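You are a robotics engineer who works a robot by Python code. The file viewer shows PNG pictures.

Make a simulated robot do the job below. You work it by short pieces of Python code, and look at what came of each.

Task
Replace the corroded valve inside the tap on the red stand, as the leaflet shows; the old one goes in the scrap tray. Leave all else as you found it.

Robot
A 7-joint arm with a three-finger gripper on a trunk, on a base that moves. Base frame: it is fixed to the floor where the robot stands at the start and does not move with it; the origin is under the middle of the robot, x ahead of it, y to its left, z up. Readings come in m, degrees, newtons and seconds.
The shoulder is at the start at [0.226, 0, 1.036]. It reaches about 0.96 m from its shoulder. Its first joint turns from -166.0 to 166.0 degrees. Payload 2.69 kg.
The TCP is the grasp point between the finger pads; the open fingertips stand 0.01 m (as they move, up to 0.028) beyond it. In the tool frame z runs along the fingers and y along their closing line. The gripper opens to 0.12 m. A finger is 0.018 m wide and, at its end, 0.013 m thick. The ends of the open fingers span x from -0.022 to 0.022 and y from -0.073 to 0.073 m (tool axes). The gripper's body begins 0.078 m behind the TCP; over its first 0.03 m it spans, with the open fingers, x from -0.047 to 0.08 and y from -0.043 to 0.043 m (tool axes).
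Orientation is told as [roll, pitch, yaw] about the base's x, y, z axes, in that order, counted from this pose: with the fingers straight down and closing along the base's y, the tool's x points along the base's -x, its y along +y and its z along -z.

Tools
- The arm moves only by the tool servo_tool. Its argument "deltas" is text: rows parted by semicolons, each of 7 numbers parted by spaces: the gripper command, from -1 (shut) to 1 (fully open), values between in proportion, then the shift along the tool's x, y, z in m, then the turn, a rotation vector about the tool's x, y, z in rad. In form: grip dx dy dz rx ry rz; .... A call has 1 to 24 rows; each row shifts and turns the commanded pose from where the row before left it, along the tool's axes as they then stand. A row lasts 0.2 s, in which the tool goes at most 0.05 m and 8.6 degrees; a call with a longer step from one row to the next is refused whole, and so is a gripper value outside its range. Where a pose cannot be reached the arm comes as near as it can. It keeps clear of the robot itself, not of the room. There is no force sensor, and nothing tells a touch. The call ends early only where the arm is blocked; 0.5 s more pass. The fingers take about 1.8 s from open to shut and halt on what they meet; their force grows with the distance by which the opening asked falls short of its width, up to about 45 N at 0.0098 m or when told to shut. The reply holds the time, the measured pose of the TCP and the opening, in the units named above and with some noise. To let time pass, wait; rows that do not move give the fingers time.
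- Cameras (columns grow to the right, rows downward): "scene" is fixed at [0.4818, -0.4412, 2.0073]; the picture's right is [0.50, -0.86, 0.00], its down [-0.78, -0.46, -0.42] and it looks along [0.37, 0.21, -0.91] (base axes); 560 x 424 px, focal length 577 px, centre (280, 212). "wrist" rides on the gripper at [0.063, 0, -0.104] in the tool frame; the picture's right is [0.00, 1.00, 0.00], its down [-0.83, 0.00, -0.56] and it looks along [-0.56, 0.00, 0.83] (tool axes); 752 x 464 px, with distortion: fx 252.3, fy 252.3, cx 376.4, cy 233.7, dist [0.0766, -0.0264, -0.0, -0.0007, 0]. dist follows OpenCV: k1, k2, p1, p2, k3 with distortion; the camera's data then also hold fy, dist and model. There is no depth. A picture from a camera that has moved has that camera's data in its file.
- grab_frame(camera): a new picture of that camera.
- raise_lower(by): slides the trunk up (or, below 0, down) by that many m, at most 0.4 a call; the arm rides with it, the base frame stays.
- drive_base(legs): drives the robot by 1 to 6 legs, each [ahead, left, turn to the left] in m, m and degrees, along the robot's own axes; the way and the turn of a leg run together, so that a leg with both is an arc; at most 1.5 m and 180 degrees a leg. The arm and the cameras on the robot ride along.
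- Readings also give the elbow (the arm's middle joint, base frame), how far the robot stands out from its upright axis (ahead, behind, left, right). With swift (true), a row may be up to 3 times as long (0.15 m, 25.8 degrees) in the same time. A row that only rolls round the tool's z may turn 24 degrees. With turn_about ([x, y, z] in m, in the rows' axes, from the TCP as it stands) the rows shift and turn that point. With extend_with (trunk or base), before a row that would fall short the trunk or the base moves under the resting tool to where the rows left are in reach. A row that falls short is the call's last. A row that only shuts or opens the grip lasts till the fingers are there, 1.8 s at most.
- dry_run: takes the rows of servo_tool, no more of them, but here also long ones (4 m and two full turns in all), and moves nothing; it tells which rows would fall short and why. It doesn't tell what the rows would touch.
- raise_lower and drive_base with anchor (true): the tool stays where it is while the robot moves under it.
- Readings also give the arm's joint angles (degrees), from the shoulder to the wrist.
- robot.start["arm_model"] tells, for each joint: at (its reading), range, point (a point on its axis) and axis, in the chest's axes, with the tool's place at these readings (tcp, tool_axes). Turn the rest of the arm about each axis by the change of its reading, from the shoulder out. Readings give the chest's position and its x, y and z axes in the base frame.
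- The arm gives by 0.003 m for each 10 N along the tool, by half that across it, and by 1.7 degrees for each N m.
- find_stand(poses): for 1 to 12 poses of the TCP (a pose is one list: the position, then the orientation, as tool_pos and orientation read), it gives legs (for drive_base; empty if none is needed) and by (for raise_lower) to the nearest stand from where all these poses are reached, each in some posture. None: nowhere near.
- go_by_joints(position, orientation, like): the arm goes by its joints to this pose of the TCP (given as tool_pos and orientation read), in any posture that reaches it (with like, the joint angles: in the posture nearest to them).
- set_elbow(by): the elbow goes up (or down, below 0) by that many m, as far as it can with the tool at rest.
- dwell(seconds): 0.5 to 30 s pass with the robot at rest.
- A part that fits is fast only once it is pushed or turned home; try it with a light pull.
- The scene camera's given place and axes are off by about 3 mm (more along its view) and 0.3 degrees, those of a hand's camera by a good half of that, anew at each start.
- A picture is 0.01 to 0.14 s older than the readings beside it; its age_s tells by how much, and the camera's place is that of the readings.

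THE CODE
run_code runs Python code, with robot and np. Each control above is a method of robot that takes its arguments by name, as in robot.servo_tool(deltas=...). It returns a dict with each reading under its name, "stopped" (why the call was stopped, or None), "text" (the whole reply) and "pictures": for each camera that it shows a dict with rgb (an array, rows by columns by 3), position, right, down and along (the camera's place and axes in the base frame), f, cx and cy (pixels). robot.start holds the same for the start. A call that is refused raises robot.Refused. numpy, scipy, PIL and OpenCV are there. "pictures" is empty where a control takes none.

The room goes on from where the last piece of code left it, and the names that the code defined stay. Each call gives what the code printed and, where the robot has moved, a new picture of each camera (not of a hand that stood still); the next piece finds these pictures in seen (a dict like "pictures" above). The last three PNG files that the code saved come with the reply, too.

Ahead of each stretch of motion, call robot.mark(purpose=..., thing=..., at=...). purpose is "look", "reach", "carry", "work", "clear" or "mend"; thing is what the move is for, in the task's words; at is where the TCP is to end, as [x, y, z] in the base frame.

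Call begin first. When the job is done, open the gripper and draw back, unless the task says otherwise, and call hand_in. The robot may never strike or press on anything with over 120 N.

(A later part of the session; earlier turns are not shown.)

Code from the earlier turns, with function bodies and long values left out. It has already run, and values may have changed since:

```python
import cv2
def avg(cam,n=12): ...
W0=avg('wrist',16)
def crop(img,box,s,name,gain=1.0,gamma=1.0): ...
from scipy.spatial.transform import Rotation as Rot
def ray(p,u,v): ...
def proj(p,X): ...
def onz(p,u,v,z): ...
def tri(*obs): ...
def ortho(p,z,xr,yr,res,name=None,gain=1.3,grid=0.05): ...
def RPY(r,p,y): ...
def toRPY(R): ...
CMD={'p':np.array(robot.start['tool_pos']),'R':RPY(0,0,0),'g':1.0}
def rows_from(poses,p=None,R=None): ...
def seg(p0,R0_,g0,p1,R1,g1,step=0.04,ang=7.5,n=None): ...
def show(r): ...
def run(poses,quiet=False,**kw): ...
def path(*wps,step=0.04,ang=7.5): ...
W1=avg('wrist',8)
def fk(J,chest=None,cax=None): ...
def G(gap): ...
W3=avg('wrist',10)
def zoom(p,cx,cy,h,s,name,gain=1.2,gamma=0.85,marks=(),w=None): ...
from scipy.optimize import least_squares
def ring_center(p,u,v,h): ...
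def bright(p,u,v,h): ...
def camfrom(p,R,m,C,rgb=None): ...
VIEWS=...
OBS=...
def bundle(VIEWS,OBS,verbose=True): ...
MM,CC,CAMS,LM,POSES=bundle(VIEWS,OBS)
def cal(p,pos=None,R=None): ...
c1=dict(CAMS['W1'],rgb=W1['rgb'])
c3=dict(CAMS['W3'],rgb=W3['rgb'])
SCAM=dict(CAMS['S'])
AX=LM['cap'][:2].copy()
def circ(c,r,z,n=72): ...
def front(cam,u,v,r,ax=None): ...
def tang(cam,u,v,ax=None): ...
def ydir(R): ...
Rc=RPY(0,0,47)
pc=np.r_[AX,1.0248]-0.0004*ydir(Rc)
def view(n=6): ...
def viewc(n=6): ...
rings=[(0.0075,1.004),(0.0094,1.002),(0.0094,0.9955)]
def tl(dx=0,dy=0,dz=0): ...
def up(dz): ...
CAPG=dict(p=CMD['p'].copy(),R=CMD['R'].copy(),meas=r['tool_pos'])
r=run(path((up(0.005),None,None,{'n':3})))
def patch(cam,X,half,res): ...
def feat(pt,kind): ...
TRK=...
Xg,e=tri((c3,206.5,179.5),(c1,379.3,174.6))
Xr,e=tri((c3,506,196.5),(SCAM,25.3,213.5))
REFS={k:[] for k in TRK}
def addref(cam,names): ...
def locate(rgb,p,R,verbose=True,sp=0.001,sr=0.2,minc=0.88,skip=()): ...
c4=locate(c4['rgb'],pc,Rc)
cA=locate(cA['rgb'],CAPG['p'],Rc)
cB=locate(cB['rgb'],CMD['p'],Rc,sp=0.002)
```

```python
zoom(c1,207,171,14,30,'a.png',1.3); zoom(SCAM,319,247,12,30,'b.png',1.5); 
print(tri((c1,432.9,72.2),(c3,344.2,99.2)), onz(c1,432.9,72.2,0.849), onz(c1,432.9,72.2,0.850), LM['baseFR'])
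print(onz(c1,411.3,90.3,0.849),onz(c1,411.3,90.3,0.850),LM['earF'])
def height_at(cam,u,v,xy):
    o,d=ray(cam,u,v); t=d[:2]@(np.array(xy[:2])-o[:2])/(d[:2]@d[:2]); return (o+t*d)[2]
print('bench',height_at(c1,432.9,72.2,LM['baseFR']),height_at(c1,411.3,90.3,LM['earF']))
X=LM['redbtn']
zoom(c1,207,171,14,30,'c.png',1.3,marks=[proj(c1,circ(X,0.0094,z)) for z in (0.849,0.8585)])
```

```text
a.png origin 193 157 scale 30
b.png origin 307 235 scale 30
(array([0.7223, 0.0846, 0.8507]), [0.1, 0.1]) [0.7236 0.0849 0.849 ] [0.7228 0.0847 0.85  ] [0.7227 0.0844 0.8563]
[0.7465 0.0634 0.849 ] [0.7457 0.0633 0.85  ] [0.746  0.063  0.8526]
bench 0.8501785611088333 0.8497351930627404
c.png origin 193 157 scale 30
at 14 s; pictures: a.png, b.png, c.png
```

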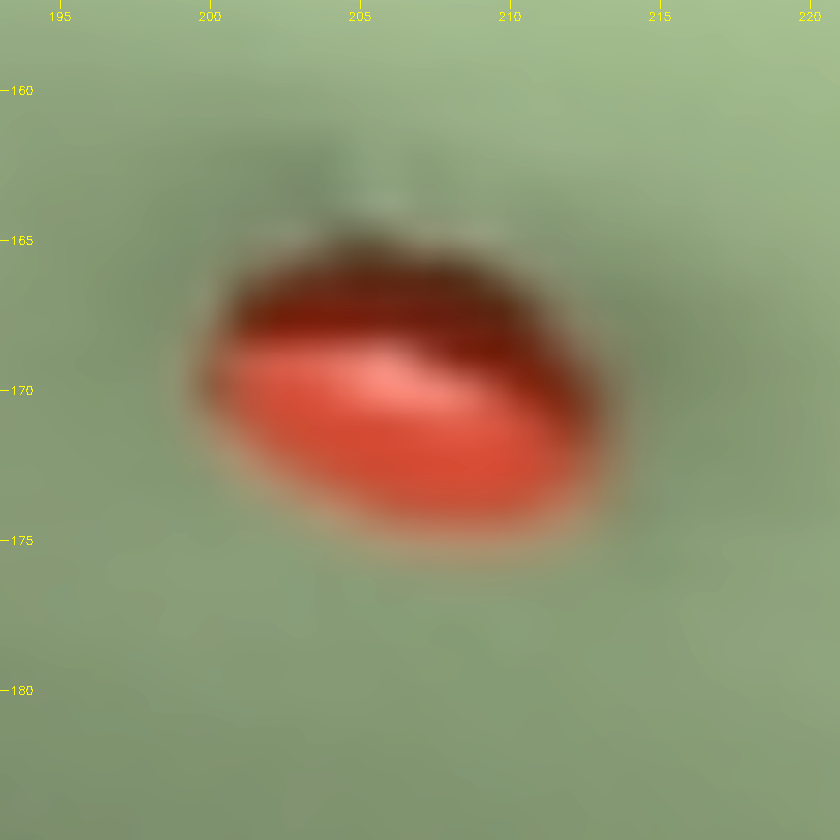

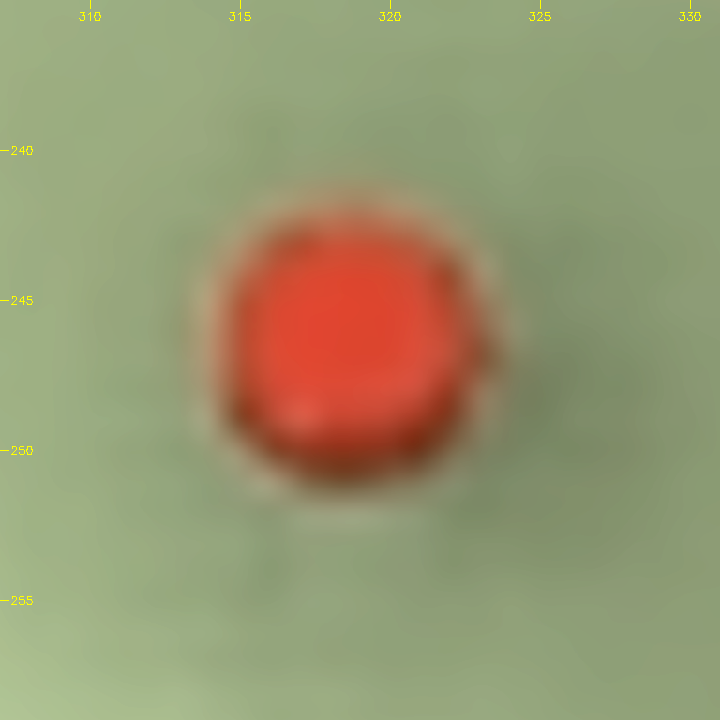

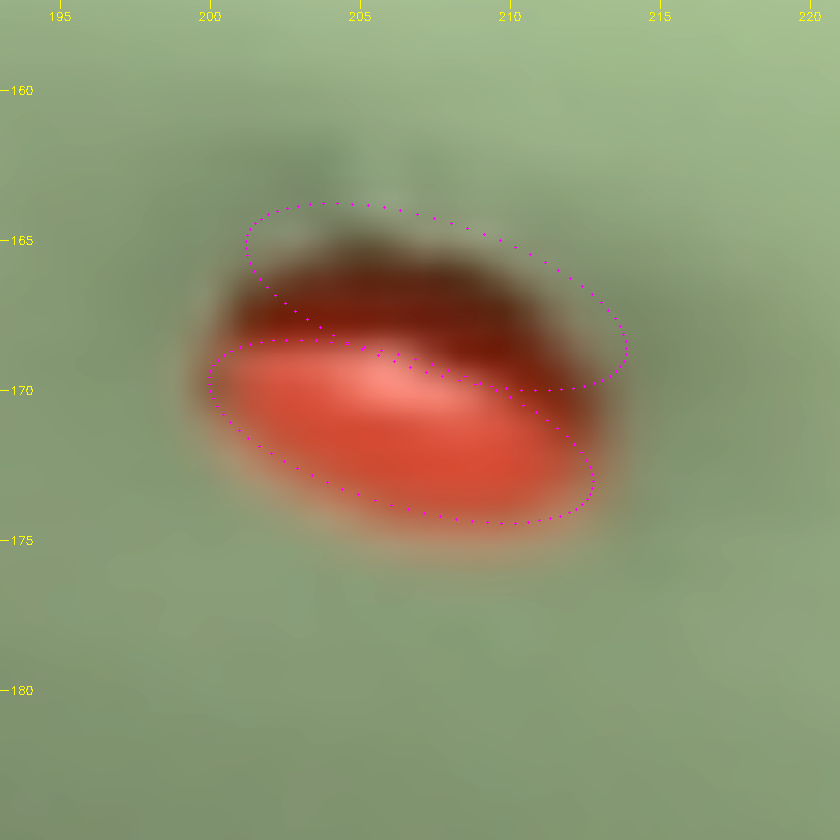

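```python
from scipy.spatial.transform import Slerp
def curve(wps,vmax=0.04,v0=0.012,v1=0.006,rad=0.03,ang=7.5,acc=0.012):
    # wps: list of (p,R or None,g or None); rounded corners, eased speed
    P=[CMD['p']]+[np.array(w[0],float) for w in wps]; Rs=[CMD['R']]; Gs=[CMD['g']]
    for w in wps:
        Rs.append(Rs[-1] if len(w)<2 or w[1] is None else w[1]); Gs.append(Gs[-1] if len(w)<3 or w[2] is None else w[2])
    L=[np.linalg.norm(P[i+1]-P[i]) for i in range(len(P)-1)]
    pts=[];par=[]
    cut=[0]+[min(rad,L[i-1]*0.5,L[i]*0.5) for i in range(1,len(L))]+[0]
    for i in range(len(L)):
        d=(P[i+1]-P[i])/L[i]
        for s in np.linspace(cut[i],L[i]-cut[i+1],60): pts.append(P[i]+d*s); par.append(i+s/L[i])
        if i<len(L)-1:
            c=cut[i+1]; a=P[i+1]-d*c; b=P[i+1]+(P[i+2]-P[i+1])/L[i+1]*c; u0=i+1-c/L[i]; u1=i+1+c/L[i+1]
            for t in np.linspace(0,1,42)[1:-1]:
                pts.append((1-t)**2*a+2*t*(1-t)*P[i+1]+t*t*b); par.append((1-t)**2*u0+2*t*(1-t)*(i+1)+t*t*u1)
    pts=np.array(pts); par=np.clip(np.array(par),0,len(L)); sl=Slerp(np.arange(len(P)),Rot.from_matrix(np.array(Rs)))
    ds=np.linalg.norm(np.diff(pts,axis=0),axis=1); S=np.r_[0,np.cumsum(ds)]; Sm=(S[1:]+S[:-1])/2
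    rr=sl(par); da=np.degrees((rr[:-1].inv()*rr[1:]).magnitude())
    v=np.minimum(vmax,np.minimum(np.sqrt(v0**2*0.5+2*acc*Sm),np.sqrt(v1**2*0.5+1.2*acc*(S[-1]-Sm))))
    T=np.r_[0,np.cumsum(np.maximum(ds/v,da/ang))]+np.arange(len(S))*1e-9; n=int(np.ceil(T[-1])); out=[]
    for t in np.linspace(0,T[-1],n+1)[1:]:
        u=float(np.interp(t,T,par)); out.append((np.array([np.interp(t,T,pts[:,k]) for k in range(3)]),sl(u).as_matrix(),float(np.interp(u,np.arange(len(P)),Gs))))
    return out
CAPG['act']=cA['tp'].copy(); CAPG['img']=cA
CMD['p']=cB['tp'].copy()
PARK={'cap':np.array([0.625,-0.035,0.8825])}
P=curve([(up(0.025),),([0.665,0.035,1.03],),(PARK['cap']+[0,0,0.045],),(PARK['cap'],)])
print(len(P),robot.dry_run(deltas=rows_from(P))['text'])
robot.mark(purpose='carry',thing='blue cap of the tap',at=PARK['cap'].tolist())
r=run(P)
c=viewc(); c=locate(c['rgb'],CMD['p'],CMD['R']); cCapPark=c
zoom(c,372,190,60,7,'a.png')
s=avg('scene',6); zoom(s,105,215,45,10,'b.png',1.5)
```

```text
11 every row is in reach
t 16.2 pos [0.6284, -0.0345, 0.8831] ori [0.1, -0.1, 46.9] gap 0.0186 stopped None
   err mm [3.4 0.5 0.6] cmd [ 0.625  -0.035   0.8825] [ 0.  0. 47.] g -0.833
   J [-85.8, 103.6, 79.9, 136.3, 73.5, 87.1, 82.0] elbow [0.3759, 0.2232, 1.128] trunk [-0.614, -0.001]
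loc [ 0.625  -0.035   0.8825] [ 0.  0. 47.] d mm [0. 0. 0.] []
a.png origin 312 130 scale 7
b.png origin 60 170 scale 10
at 16 s; pictures: scene, wrist, a.png, b.png
```

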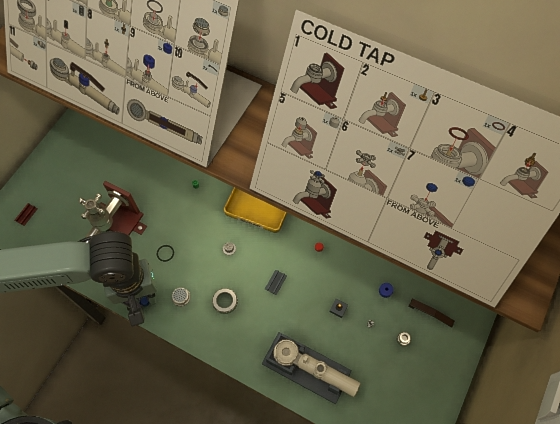

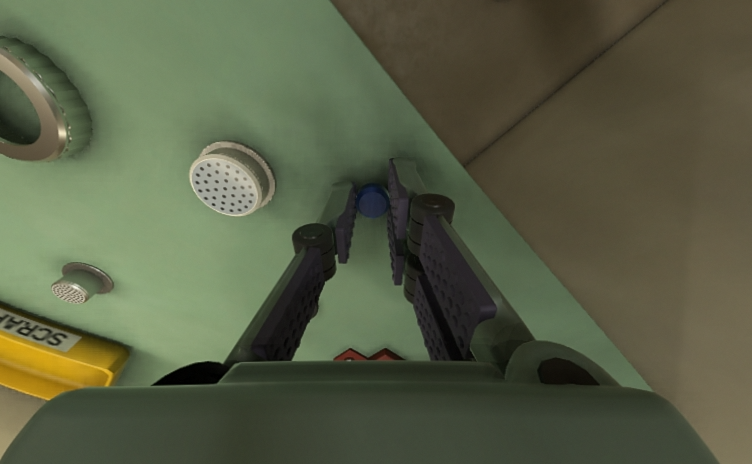

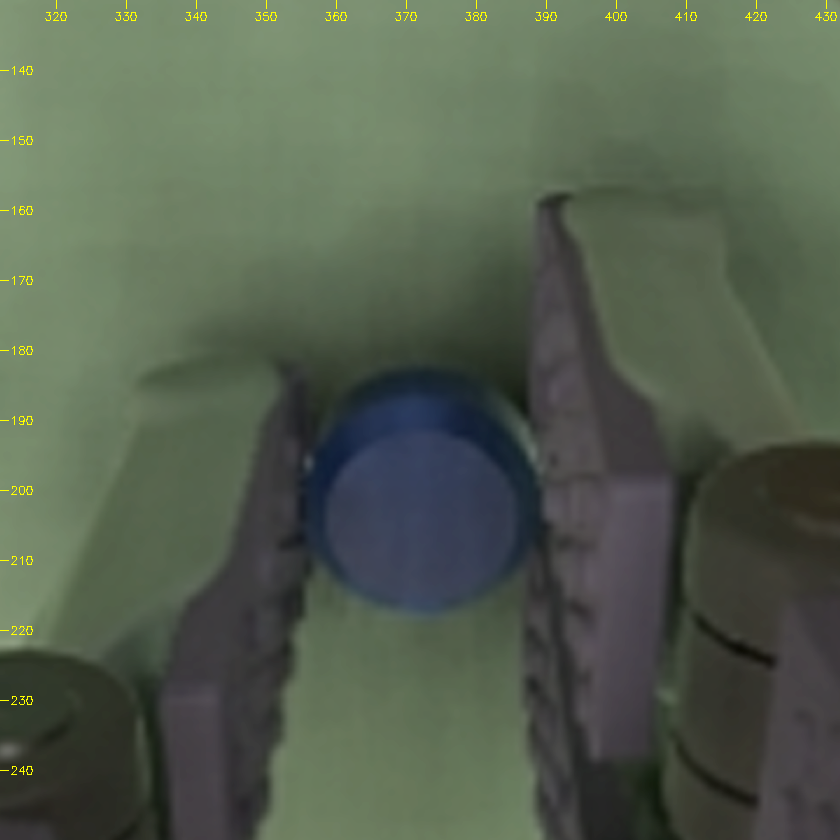

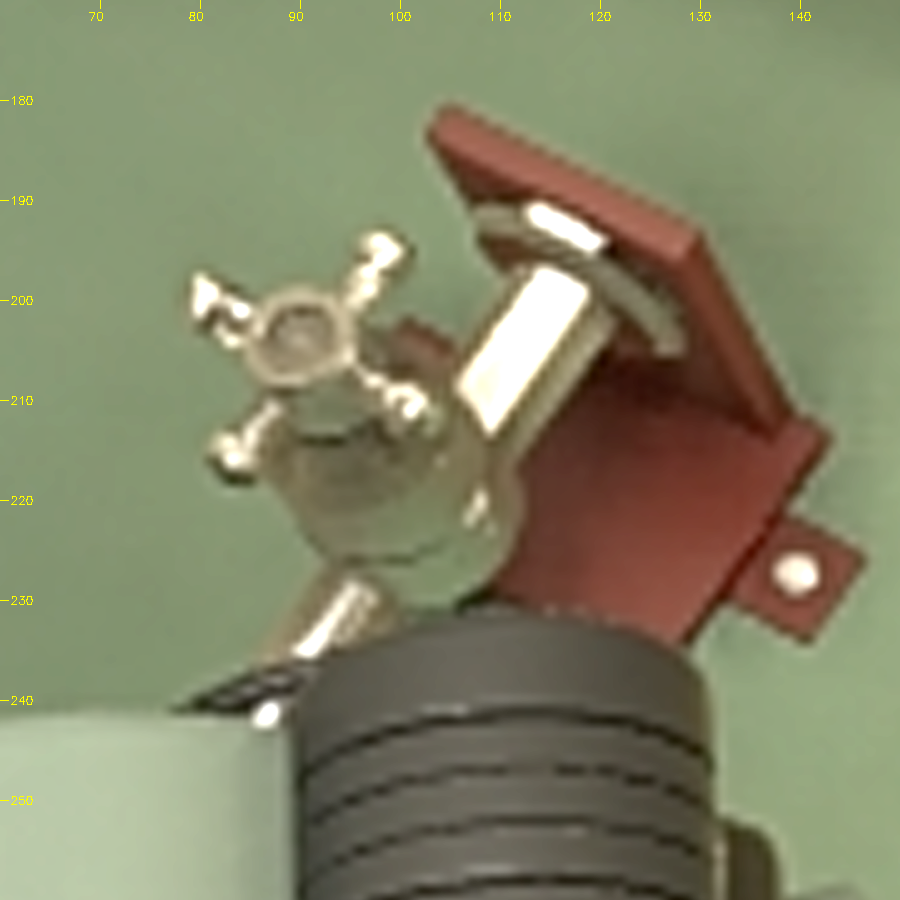

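```python
robot.mark(purpose='clear',thing='blue cap of the tap',at=up(0.03).tolist())
r=run(path((None,None,G(0.030),{'n':1})))
cCapRel=viewc(); PARK['cap_meas']=np.array(r['tool_pos'])
Rh=RPY(0,0,92)
ph=np.r_[AX,1.040]
P=curve([(up(0.04),),([0.66,0.02,1.03],RPY(0,0,70),G(0.06)),(ph+[-0.012,-0.022,0.010],RPY(0,0,90),G(0.074)),(ph,Rh,G(0.074))])
print(len(P),robot.dry_run(deltas=rows_from(P))['text'])
robot.mark(purpose='reach',thing='cross handle of the tap',at=ph.tolist())
r=run(P)
c5=locate(avg('wrist',6)['rgb'],CMD['p'],CMD['R'],sp=0.002)
zoom(cCapRel,372,190,60,6,'a.png'); zoom(c5,372,170,80,7,'b.png')
```

```text
t 16.9 pos [0.6285, -0.0344, 0.883] ori [0.1, -0.1, 46.9] gap 0.0306 stopped None
   err mm [3.5 0.6 0.5] cmd [ 0.625  -0.035   0.8825] [ 0.  0. 47.] g -0.5
   J [-85.8, 103.6, 79.9, 136.3, 73.5, 87.0, 82.0] elbow [0.3759, 0.2232, 1.128] trunk [-0.614, -0.001]
11 every row is in reach
t 19.6 pos [0.7164, 0.1239, 1.0395] ori [0.1, 0.1, 92.1] gap 0.0735 stopped None
   err mm [ 1.0004  0.7326 -0.5   ] cmd [0.7154 0.1232 1.04  ] [ 0.  0. 92.] g 0.233
   J [-85.0, 111.8, 72.8, 97.5, 65.3, 103.1, 69.2] elbow [0.377, 0.2036, 1.1809] trunk [-0.614, -0.001]
loc [0.7138 0.1235 1.0426] [-0.07  0.09 92.52] d mm [-1.6  0.4  2.6] [('ear', 0.99, 0.3), ('baseFR', 1.0, 0.4), ('baseBR', 0.99, 0.2), ('topR', 0.98, 0.1), ('rack', 0.97, 0.2)]
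a.png origin 312 130 scale 6
b.png origin 292 90 scale 7
at 20 s; pictures: scene, wrist, a.png, b.png
```

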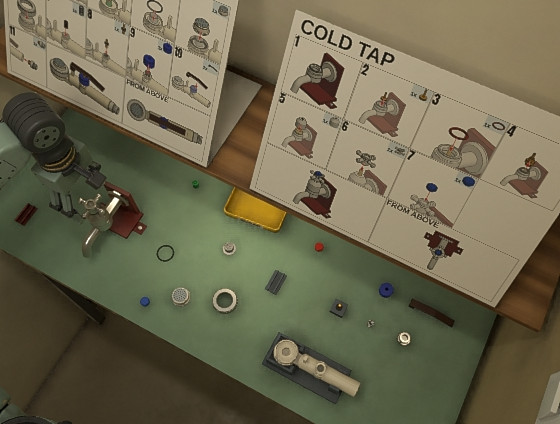

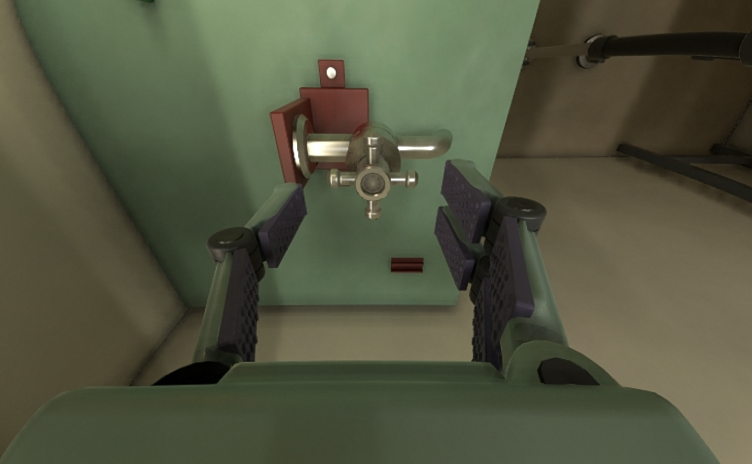

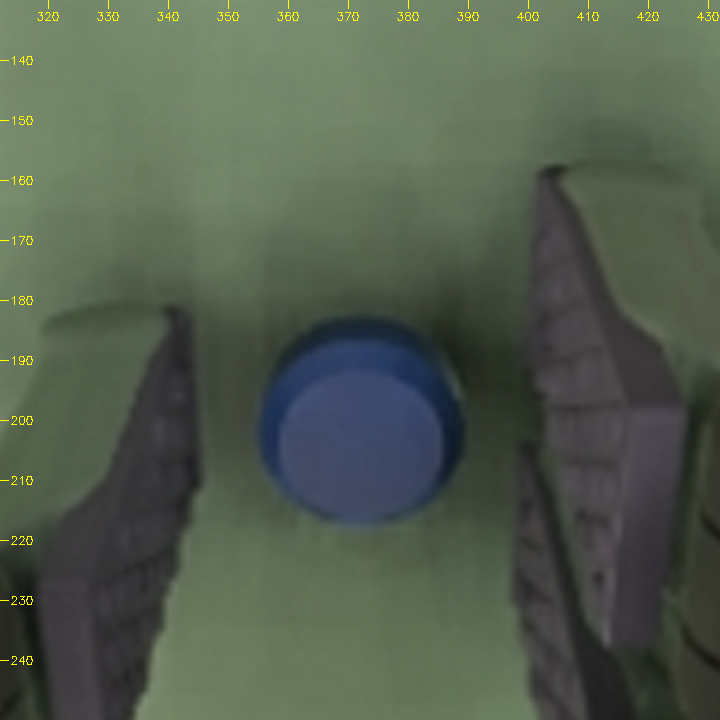

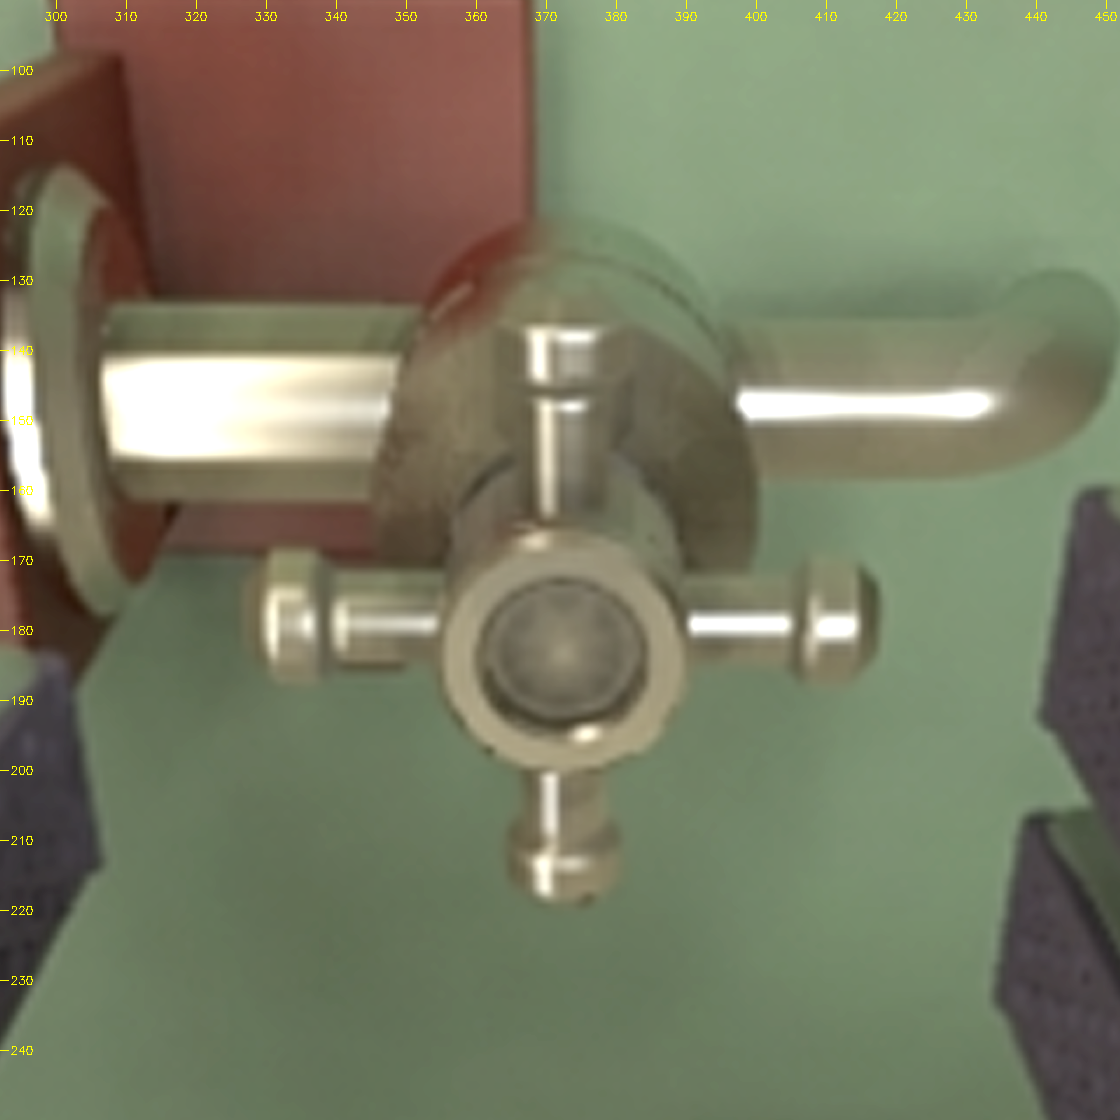

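```python
mk=[(proj(c5,LM[k]),(255,0,255)) for k in ['bolt','baseFR','baseBR','earF','earB','topFR','topBR','topBL','topFL']]
zoom(c5,320,90,42,12,'a.png',1.4,marks=mk,w=56)
zoom(c5,295,175,25,12,'b.png',1.4,marks=mk)
zoom(c5,407,265,15,20,'c.png',1.8,0.7,w=25)
print({k:proj(c5,LM[k]).round(1) for k in LM})
```

```text
a.png origin 264 48 scale 12
b.png origin 270 150 scale 12
c.png origin 382 250 scale 20
{'oring': array([351.8, -51.8]), 'cap': array([369.7, 188.5]), 'bolt': array([330.6,  72.2]), 'baseFR': array([366.7,  88.9]), 'baseBR': array([299.3,  86.8]), 'earF': array([342.4,  59.7]), 'earB': array([317.6,  58.8]), 'topFR': array([281.6, 111.4]), 'topBR': array([269. , 111.1]), 'topBL': array([286.9, 194.8]), 'topFL': array([297.6, 194.3]), 'pin': array([ -4559943.4, -30300352.3]), 'redbtn': array([ 607455.7, 1530440.7])}
at 20 s; pictures: a.png, b.png, c.png
```

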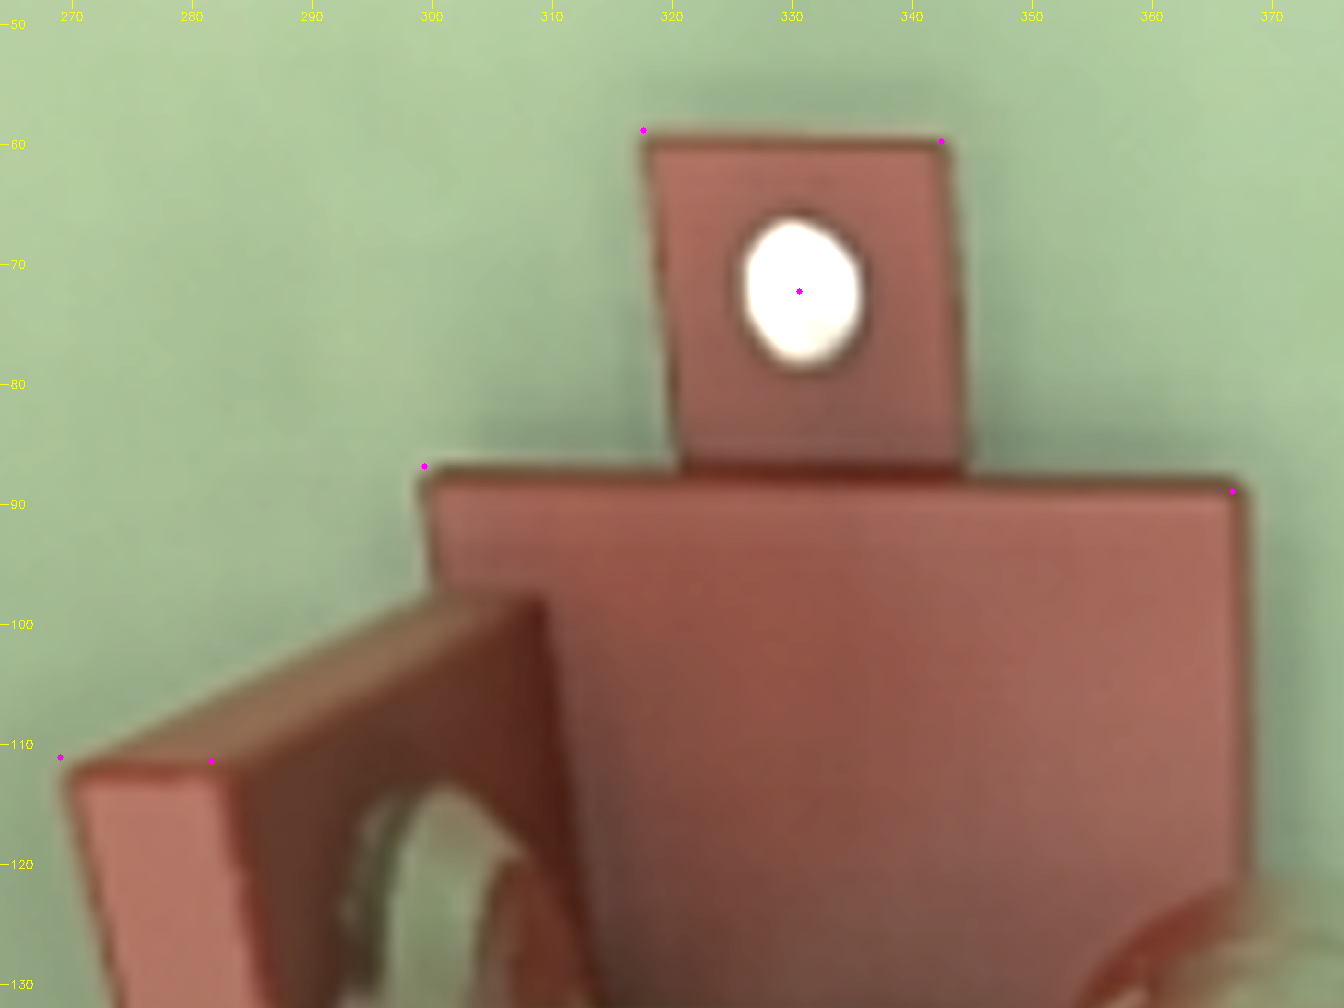

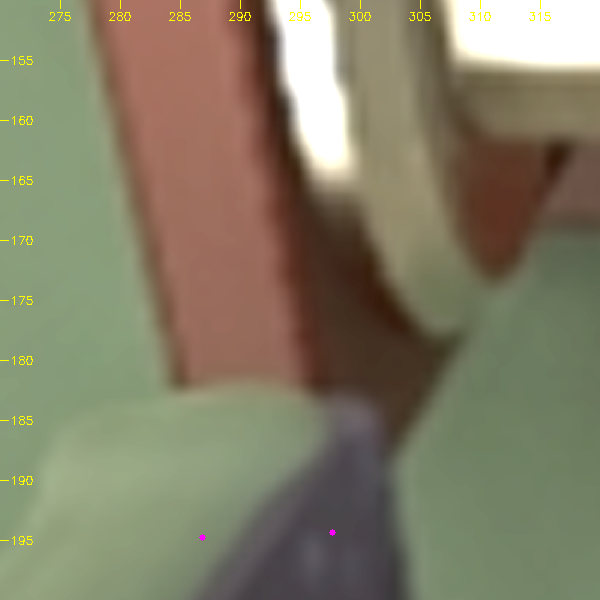

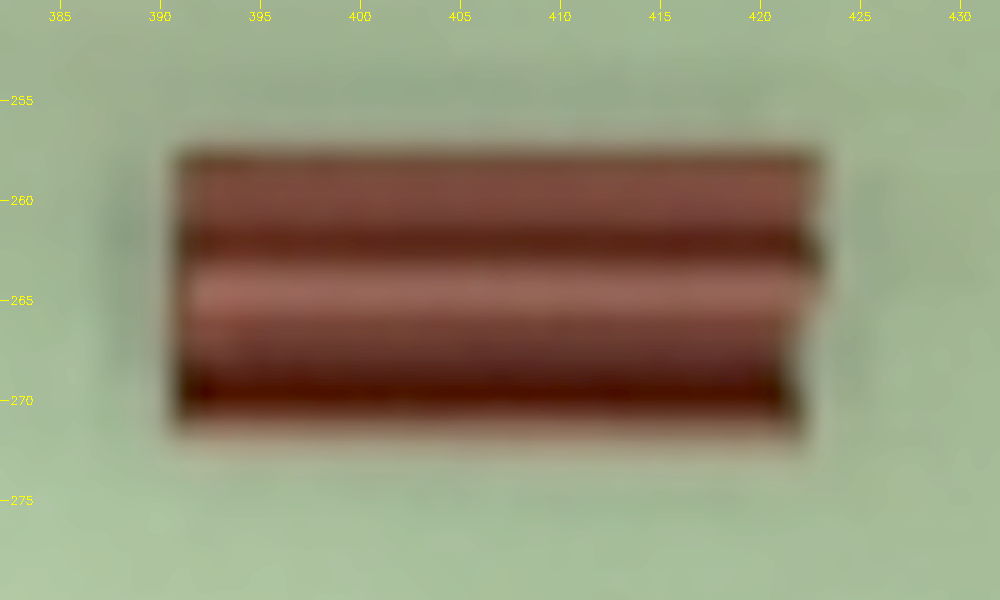

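```python
del TRK['rack']
VIEWS['W5']=(np.array([0.7160,0.1236,1.0397]),RPY(0.1,0.1,92.1))
for k,uv in dict(bolt=(330.7,72.3),baseFR=(367.8,88.8),baseBR=(298.8,87.9),earF=(343.2,60.0),earB=(317.4,59.6),topFR=(283.2,113.0),topBR=(269.3,112.7)).items(): OBS[k]['W5']=uv
OBS['hub']={'W5':(372.5,183.0),'S':(89.9,203.7)}
OBS['knobR']={'W3':(345,136),'W1':(458.5,171.3),'W5':(372.6,141.0)}
OBS['knobF']={'W3':(397.5,135),'W1':(497,154.5),'W5':(411.3,178.7)}
OBS['knobB']={'W3':(349.5,186),'W5':(333.3,178.2)}
OBS['knobL']={'W3':(396.5,184.5),'W5':(372.4,212.3)}
OBS['green']={'W3':(206.5,179.5),'W1':(379.3,174.6)}
MM,CC,CAMS,LM,POSES=bundle(VIEWS,OBS)
print((LM['knobR']+LM['knobL']+LM['knobF']+LM['knobB'])/4)
```

```text
cost 17.808059980971528 mount [ 0.0621  0.0019 -0.1017] [-0.0792 -0.0918 -0.3168] scene [-0.0016 -0.0004 -0.0004] [-0.0853  0.2074 -0.0515] tips [0.0098 0.0274 0.0001]
W0 [ 0.287  -0.0567 -0.0554] [ 0.0121 -0.013  -0.0161]
W1 [-0.1907 -0.0769 -0.2088] [-0.0639  0.052   0.063 ]
W3 [-0.0467  0.1936  0.1969] [ 0.0161 -0.0571 -0.0159]
W5 [ 0.0414 -0.0335  0.0868] [ 0.0061  0.056  -0.0415]
oring [ 0.7371 -0.0069  0.8503] [[-0.2, 0.1], [-0.3, 0.1], [0.3, 0.0], [-0.1, -0.0]]
cap [0.7155 0.1232 1.0038] [[0.0, -0.1], [-0.1, -0.0], [-0.4, -0.1]]
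bolt [0.7579 0.073  0.854 ] [[-0.2, 0.0], [-0.1, 0.1], [0.1, 0.1], [0.1, 0.2]]
baseFR [0.7229 0.0843 0.8561] [[0.2, 0.0], [-0.1, -0.3], [0.1, 0.0], [-0.1, 0.2]]
baseBR [0.7889 0.0867 0.8557] [[0.2, 0.0], [-0.1, 0.2], [0.4, -0.1], [0.3, -0.1]]
earF [0.7462 0.063  0.8525] [[-0.0, -0.1], [-0.0, -0.1], [-0.4, -0.3], [-0.1, -0.1]]
earB [0.7699 0.0638 0.851 ] [[0.1, -0.1], [-0.0, 0.2], [-0.1, -0.3], [0.1, -0.2]]
topFR [0.7795 0.0944 0.9454] [[0.3, -0.0], [0.0, -0.4], [-0.2, 0.0], [-0.3, 0.0]]
topBR [0.7883 0.0946 0.9464] [[-0.1, -0.0], [-0.1, 0.2], [0.0, 0.2], [0.1, 0.0]]
topBL [0.7856 0.1574 0.9474] [[0.0, 0.1], [0.1, 0.3]]
topFL [0.777  0.157  0.9462] [[-0.0, 0.0], [0.0, 0.1]]
pin [ 0.8159 -0.3837  0.8736] [[0.1, -0.0], [0.1, 0.2], [-0.0, 0.1]]
redbtn [ 0.913  -0.2852  0.8574] [[-0.0, -0.1], [-0.0, -0.0]]
hub [0.7159 0.1217 0.9964] [[0.0, 0.1], [0.5, 0.0]]
knobR [0.7167 0.0989 0.9855] [[0.2, 0.2], [0.3, 0.1], [0.0, -2.0]]
knobF [0.691  0.1224 0.9863] [[0.1, -0.2], [-0.5, -0.0], [-0.2, 0.6]]
knobB [0.7416 0.1248 0.9835] [[-0.0, -0.1], [-0.0, 0.0]]
knobL [0.7152 0.1486 0.9843] [[0.0, 0.1], [0.0, -0.1]]
green [0.9061 0.0268 0.8639] [[-0.1, -0.0], [0.1, -0.1]]
[-0.   0.2 -0.3 -0.1 -0.  -0.1 -0.1 -0.1  0.1 -0.  -0.1 -0.5  0.1  0.3  0.3 -0.3  0.2  0.3 -0.1  0.2  0.   0.3 -0.  -0.5]
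[0.7161 0.1237 0.9849]
at 20 s; pictures: none, as the robot has not moved
```

```python
def mk_c(name,rgb): 
    c=dict(CAMS[name],rgb=rgb); c['tp'],c['tR']=POSES[name]; return c
c0,c1,c3,c5=mk_c('W0',W0['rgb']),mk_c('W1',W1['rgb']),mk_c('W3',W3['rgb']),mk_c('W5',c5['rgb']); SCAM=dict(CAMS['S'])
TC=camfrom(np.zeros(3),np.eye(3),MM,CC)
AX=np.array([0.7157,0.1232])
TRK={'oring':(LM['oring'],0.023,'l'),'ear':(np.array([0.7575,0.0690,0.852]),0.015,'r'),'baseFR':(LM['baseFR'],0.008,'r'),'baseBR':(LM['baseBR'],0.005,'r'),
     'topR':(np.array([0.7865,0.0955,0.946]),0.006,'r'),'topL':(np.array([0.784,0.156,0.9465]),0.006,'r'),'green':(LM['green'],0.007,'r')}
REFS={k:[] for k in TRK}
addref(c3,list(TRK)); addref(c1,['oring','ear','baseFR']); addref(c5,['ear','baseFR','baseBR','topR'])
def onx(cam,u,v,x):
    o,d=ray(cam,u,v); return o+d*(x-o[0])/d[0]
print('tip at .0735',onx(TC,445.7,159.7,0.022),onx(TC,433.7,233,-0.022))
kb,kf=onz(c5,333.3,178.2,0.985),onz(c5,411.3,178.7,0.985); hub=onz(c5,372.5,183.0,0.9955)
print(kb,kf,(kb+kf)/2,hub,'arm dir',np.degrees(np.arctan2(*(kb-kf)[1::-1])),toRPY(c5['tR']))
print('ends',onz(c5,327,178.2,0.985),onz(c5,417.7,178.7,0.985))
cA=locate(cA['rgb'],np.array([0.7149,0.1232,1.0255]),Rc,sp=0.001); CAPG['act']=cA['tp'].copy(); CAPG['img']=cA
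```

```text
tip at .0735 [0.022  0.0369 0.0244] [-0.022   0.0369  0.0245]
[0.7413 0.1242 0.985 ] [0.6908 0.1225 0.985 ] [0.7161 0.1233 0.985 ] [0.7159 0.122  0.9955] arm dir 1.9475357061827019 [ 0.1557  0.0918 92.0586]
ends [0.7454 0.1244 0.985 ] [0.6866 0.1223 0.985 ]
loc [0.7156 0.1222 1.0249] [ 0.05 -0.06 46.98] d mm [ 0.7 -1.  -0.6] [('ear', 1.0, 0.1), ('baseFR', 1.0, 0.1), ('baseBR', 1.0, 0.0), ('topR', 1.0, 0.1), ('green', 0.95, 0.1)]
at 20 s; pictures: none, as the robot has not moved
```

```python
CMD['p']=c5['tp'].copy()
ph=np.array([0.7162,0.1229,1.003])
robot.mark(purpose='reach',thing='cross handle of the tap',at=ph.tolist())
r=run(curve([(ph,None,G(0.068))],vmax=0.02))
def loc(n=6,**kw): return locate(avg('wrist',n)['rgb'],CMD['p'],CMD['R'],**kw)
c6=loc()
zoom(c6,372,200,80,6,'a.png')
print(onz(c6,372.5,183.0,0.9955))
```

```text
t 20.6 pos [0.7157, 0.1228, 1.0025] ori [0.2, 0.1, 91.8] gap 0.068 stopped None
   err mm [-0.5 -0.1 -0.5] cmd [0.7162 0.1229 1.003 ] [ 0.  0. 92.] g 0.133
   J [-85.7, 109.0, 75.3, 101.3, 68.0, 100.1, 68.3] elbow [0.3735, 0.2134, 1.162] trunk [-0.614, -0.001]
loc [0.7156 0.1226 1.0026] [ 0.14 -0.02 91.9 ] d mm [-0.6 -0.3 -0.4] [('ear', 1.0, 0.0), ('baseFR', 1.0, 0.1), ('baseBR', 1.0, 0.1), ('topR', 1.0, 0.0)]
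a.png origin 292 120 scale 6
[0.7156 0.1057 0.9955]
at 21 s; pictures: scene, wrist, a.png
```

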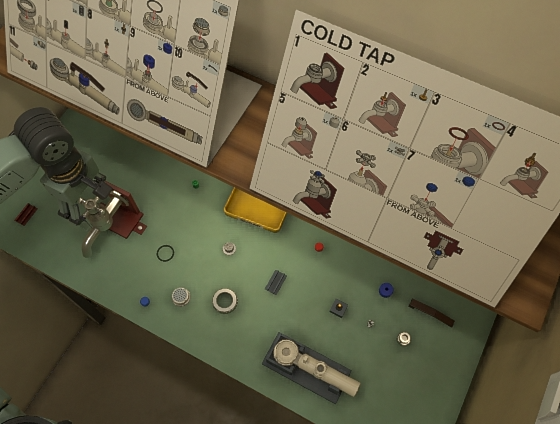

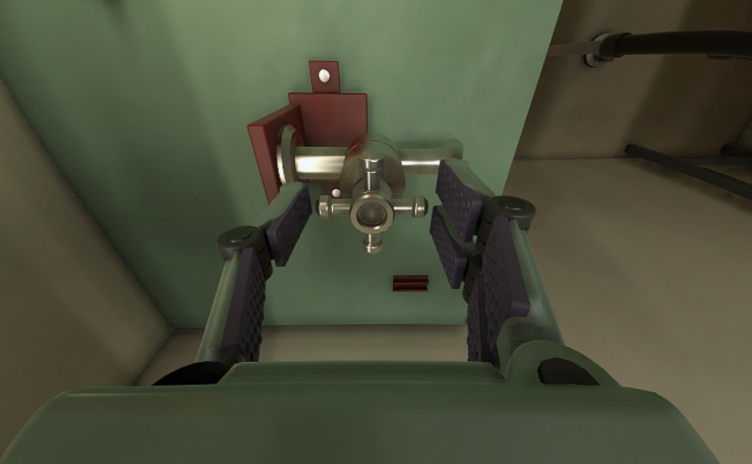

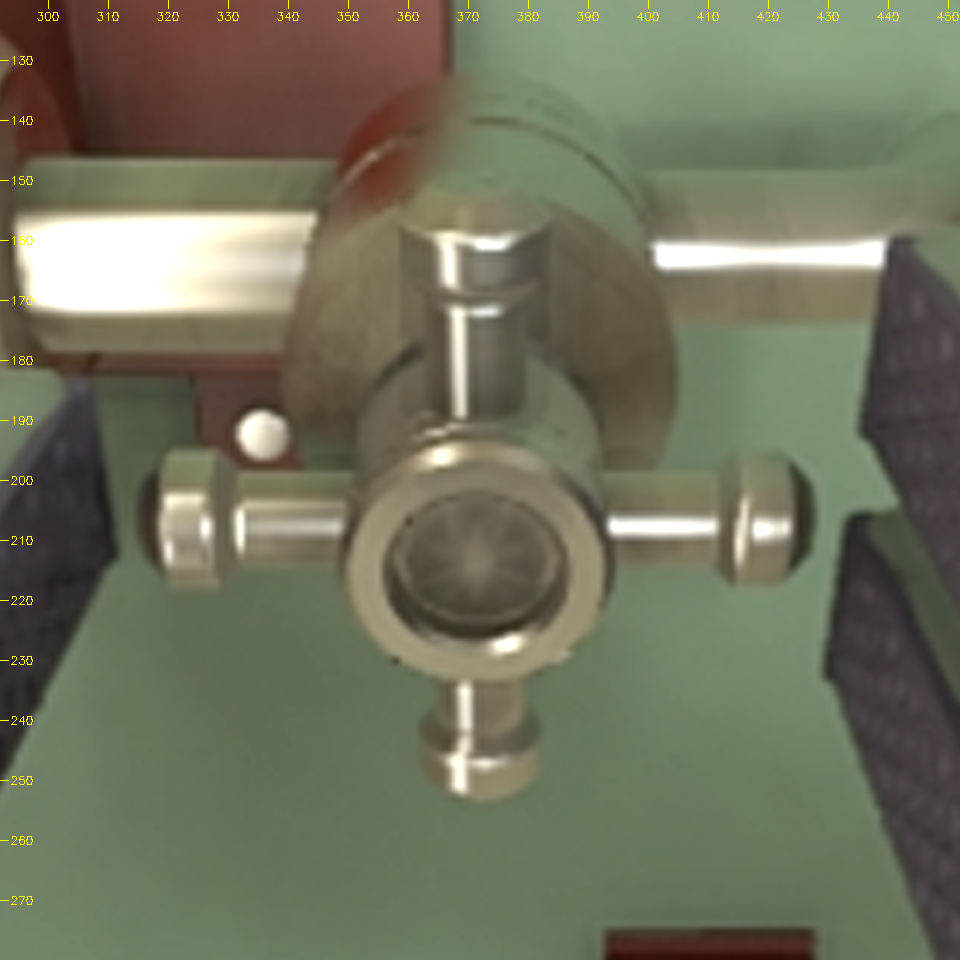

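```python
print('hub',tri((c5,372.5,183.0),(c6,371.8,214.2)))
r=run(path((None,None,G(0.048),{'n':1})))
cA2=loc(); HG=dict(cmd=CMD['p'].copy(),act=cA2['tp'].copy(),R=CMD['R'].copy(),img=cA2)
robot.mark(purpose='work',thing='cross handle of the tap',at=up(0.005).tolist())
r=run(path((up(0.005),None,None,{'n':3})))
cB2=loc(sp=0.002)
zoom(cA2,372,200,70,6,'a.png'); zoom(cB2,372,200,70,6,'b.png')
```

```text
hub (array([0.7157, 0.1221, 0.9953]), [0.2, 0.2])
t 21.6 pos [0.7174, 0.1232, 1.0022] ori [0.2, 0.1, 91.6] gap 0.0562 stopped None
   err mm [ 1.2  0.3 -0.8] cmd [0.7162 0.1229 1.003 ] [ 0.  0. 92.] g -0.2
   J [-85.6, 108.9, 75.3, 101.2, 68.1, 100.0, 68.5] elbow [0.3736, 0.2127, 1.1621] trunk [-0.614, -0.001]
loc [0.7161 0.1226 1.0026] [ 0.08 -0.01 91.81] d mm [-0.1 -0.3 -0.4] [('ear', 1.0, 0.1), ('baseFR', 1.0, 0.2), ('baseBR', 1.0, 0.1), ('topR', 1.0, 0.0)]
t 22.4 pos [0.7175, 0.1233, 1.0022] ori [0.3, 0.2, 91.6] gap 0.0562 stopped None
   err mm [ 1.3  0.4 -5.8] cmd [0.7162 0.1229 1.008 ] [ 0.  0. 92.] g -0.2
   J [-85.6, 109.0, 75.2, 101.2, 68.0, 100.2, 68.5] elbow [0.3736, 0.2127, 1.1621] trunk [-0.614, -0.001]
loc [0.7159 0.1225 1.0029] [ 0.1  -0.03 91.8 ] d mm [-0.3 -0.4 -5.1] [('ear', 0.99, 0.1), ('baseFR', 1.0, 0.2), ('baseBR', 1.0, 0.2), ('topR', 1.0, 0.0)]
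a.png origin 302 130 scale 6
b.png origin 302 130 scale 6
at 22 s; pictures: scene, wrist, a.png, b.png
```

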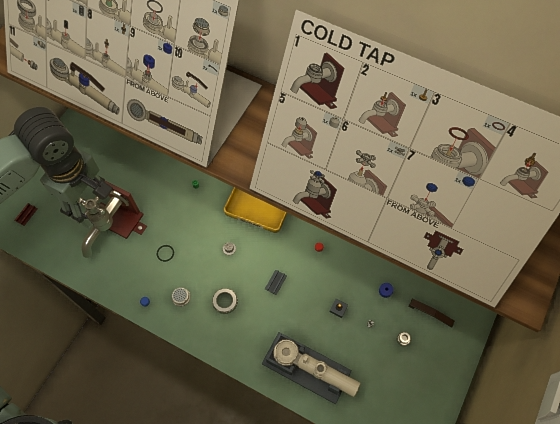

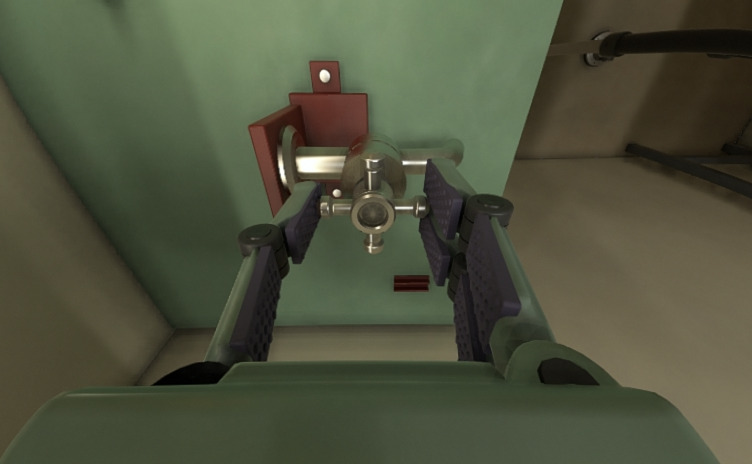

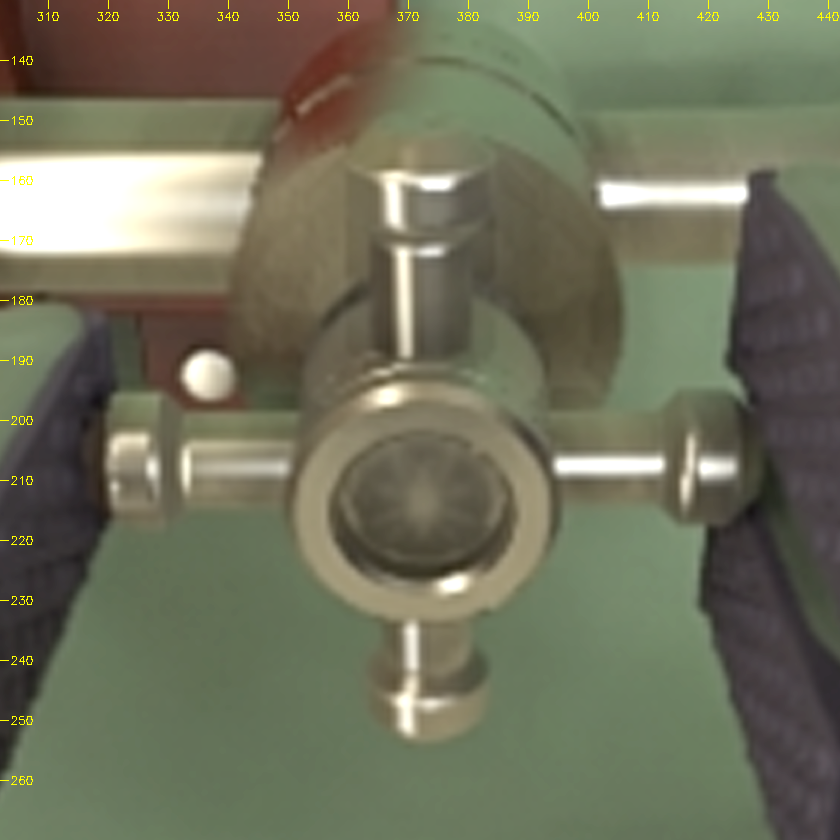

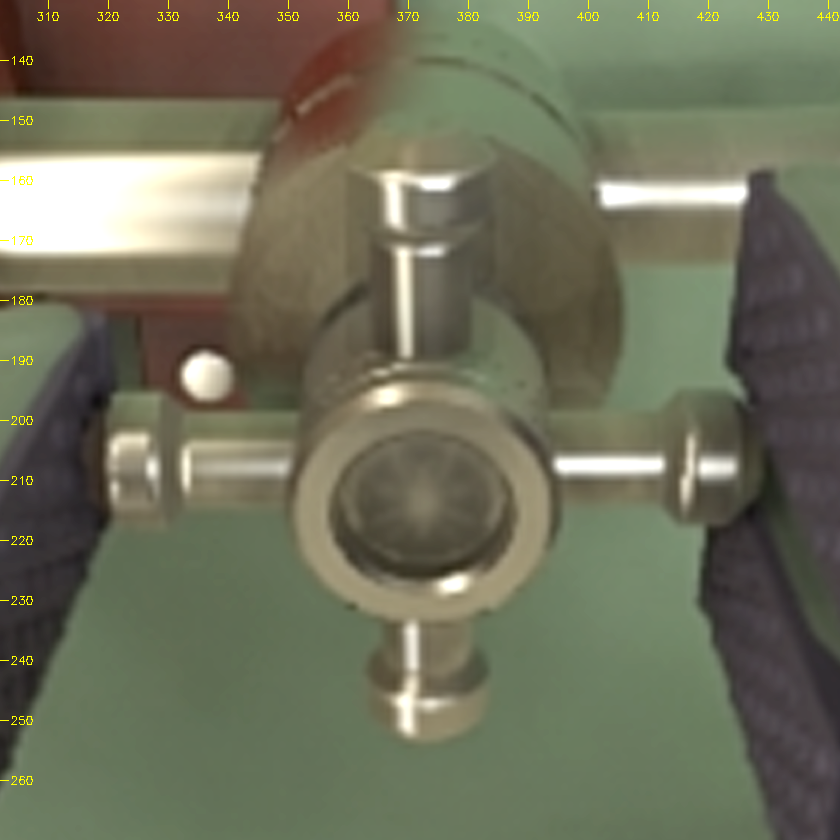

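```python
r=run(path((up(0.0045),None,G(0.044),{'n':3})))
cB2=loc(sp=0.004)
zoom(cB2,372,200,70,6,'b.png')
```

```text
t 23.2 pos [0.7167, 0.1232, 1.014] ori [0.2, 0.0, 91.8] gap 0.0562 stopped None
   err mm [0.5 0.3 1.5] cmd [0.7162 0.1229 1.0125] [ 0.  0. 92.] g -0.267
   J [-85.4, 109.7, 74.5, 100.3, 67.3, 100.9, 68.6] elbow [0.3748, 0.2117, 1.1693] trunk [-0.614, -0.001]
loc [0.7166 0.1223 1.0131] [ 0.1 -0.  91.9] d mm [ 0.4 -0.6  0.6] [('ear', 1.0, 0.1), ('baseFR', 1.0, 0.1), ('baseBR', 1.0, 0.1), ('topR', 1.0, 0.1)]
b.png origin 302 130 scale 6
at 23 s; pictures: scene, wrist, b.png
```

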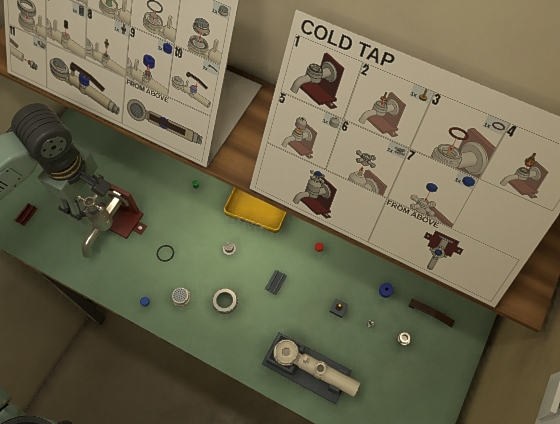

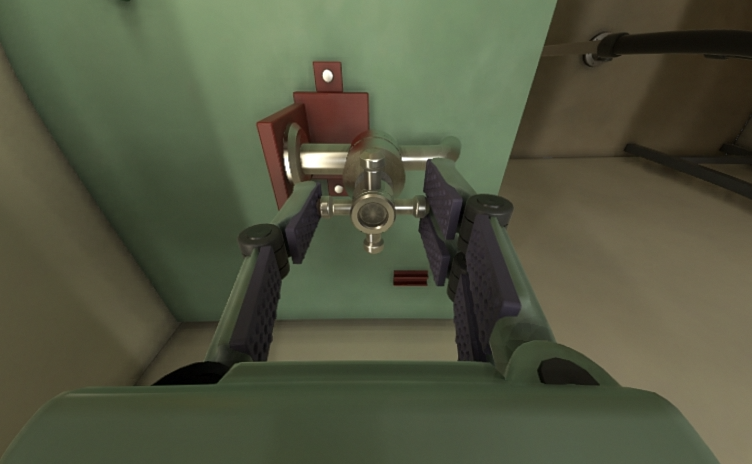

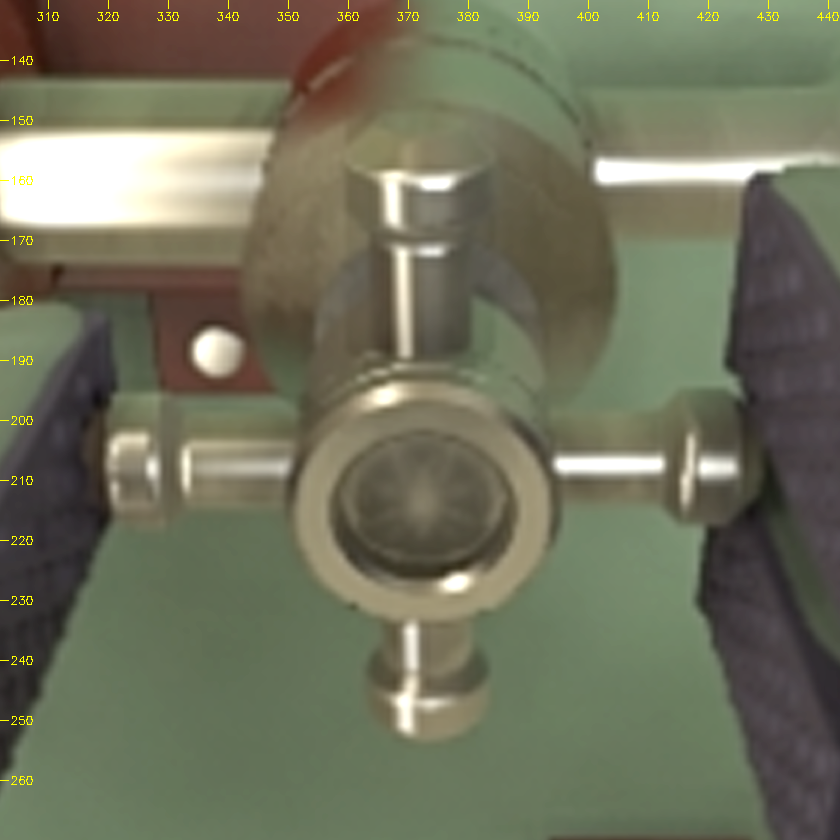

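```python
PARK['handle']=np.array([0.662,0.036,0.8803])
P=curve([(up(0.035),),([0.675,0.05,1.03],),(PARK['handle']+[0,0,0.07],),(PARK['handle'],)],rad=0.02)
print(len(P),robot.dry_run(deltas=rows_from(P))['text'])
robot.mark(purpose='carry',thing='cross handle of the tap',at=PARK['handle'].tolist())
r=run(P)
cHP=loc(sp=0.003)
zoom(cHP,372,200,70,6,'a.png')
s=avg('scene',6); zoom(s,105,215,45,10,'b.png',1.5)
```

```text
10 every row is in reach
t 25.5 pos [0.6622, 0.038, 0.8819] ori [0.1, 0.0, 91.8] gap 0.0562 stopped None
   err mm [0.2 2.  1.6] cmd [0.662  0.036  0.8803] [ 0.  0. 92.] g -0.267
   J [-89.0, 102.7, 83.1, 125.8, 75.6, 88.1, 51.1] elbow [0.3581, 0.2284, 1.1193] trunk [-0.614, -0.001]
loc [0.6628 0.0361 0.8824] [-0.02  0.07 92.59] d mm [0.8 0.1 2.1] [('oring', 0.91, 0.1), ('ear', 0.94, 0.1), ('baseBR', 0.95, 0.1)]
a.png origin 302 130 scale 6
b.png origin 60 170 scale 10
at 26 s; pictures: scene, wrist, a.png, b.png
```

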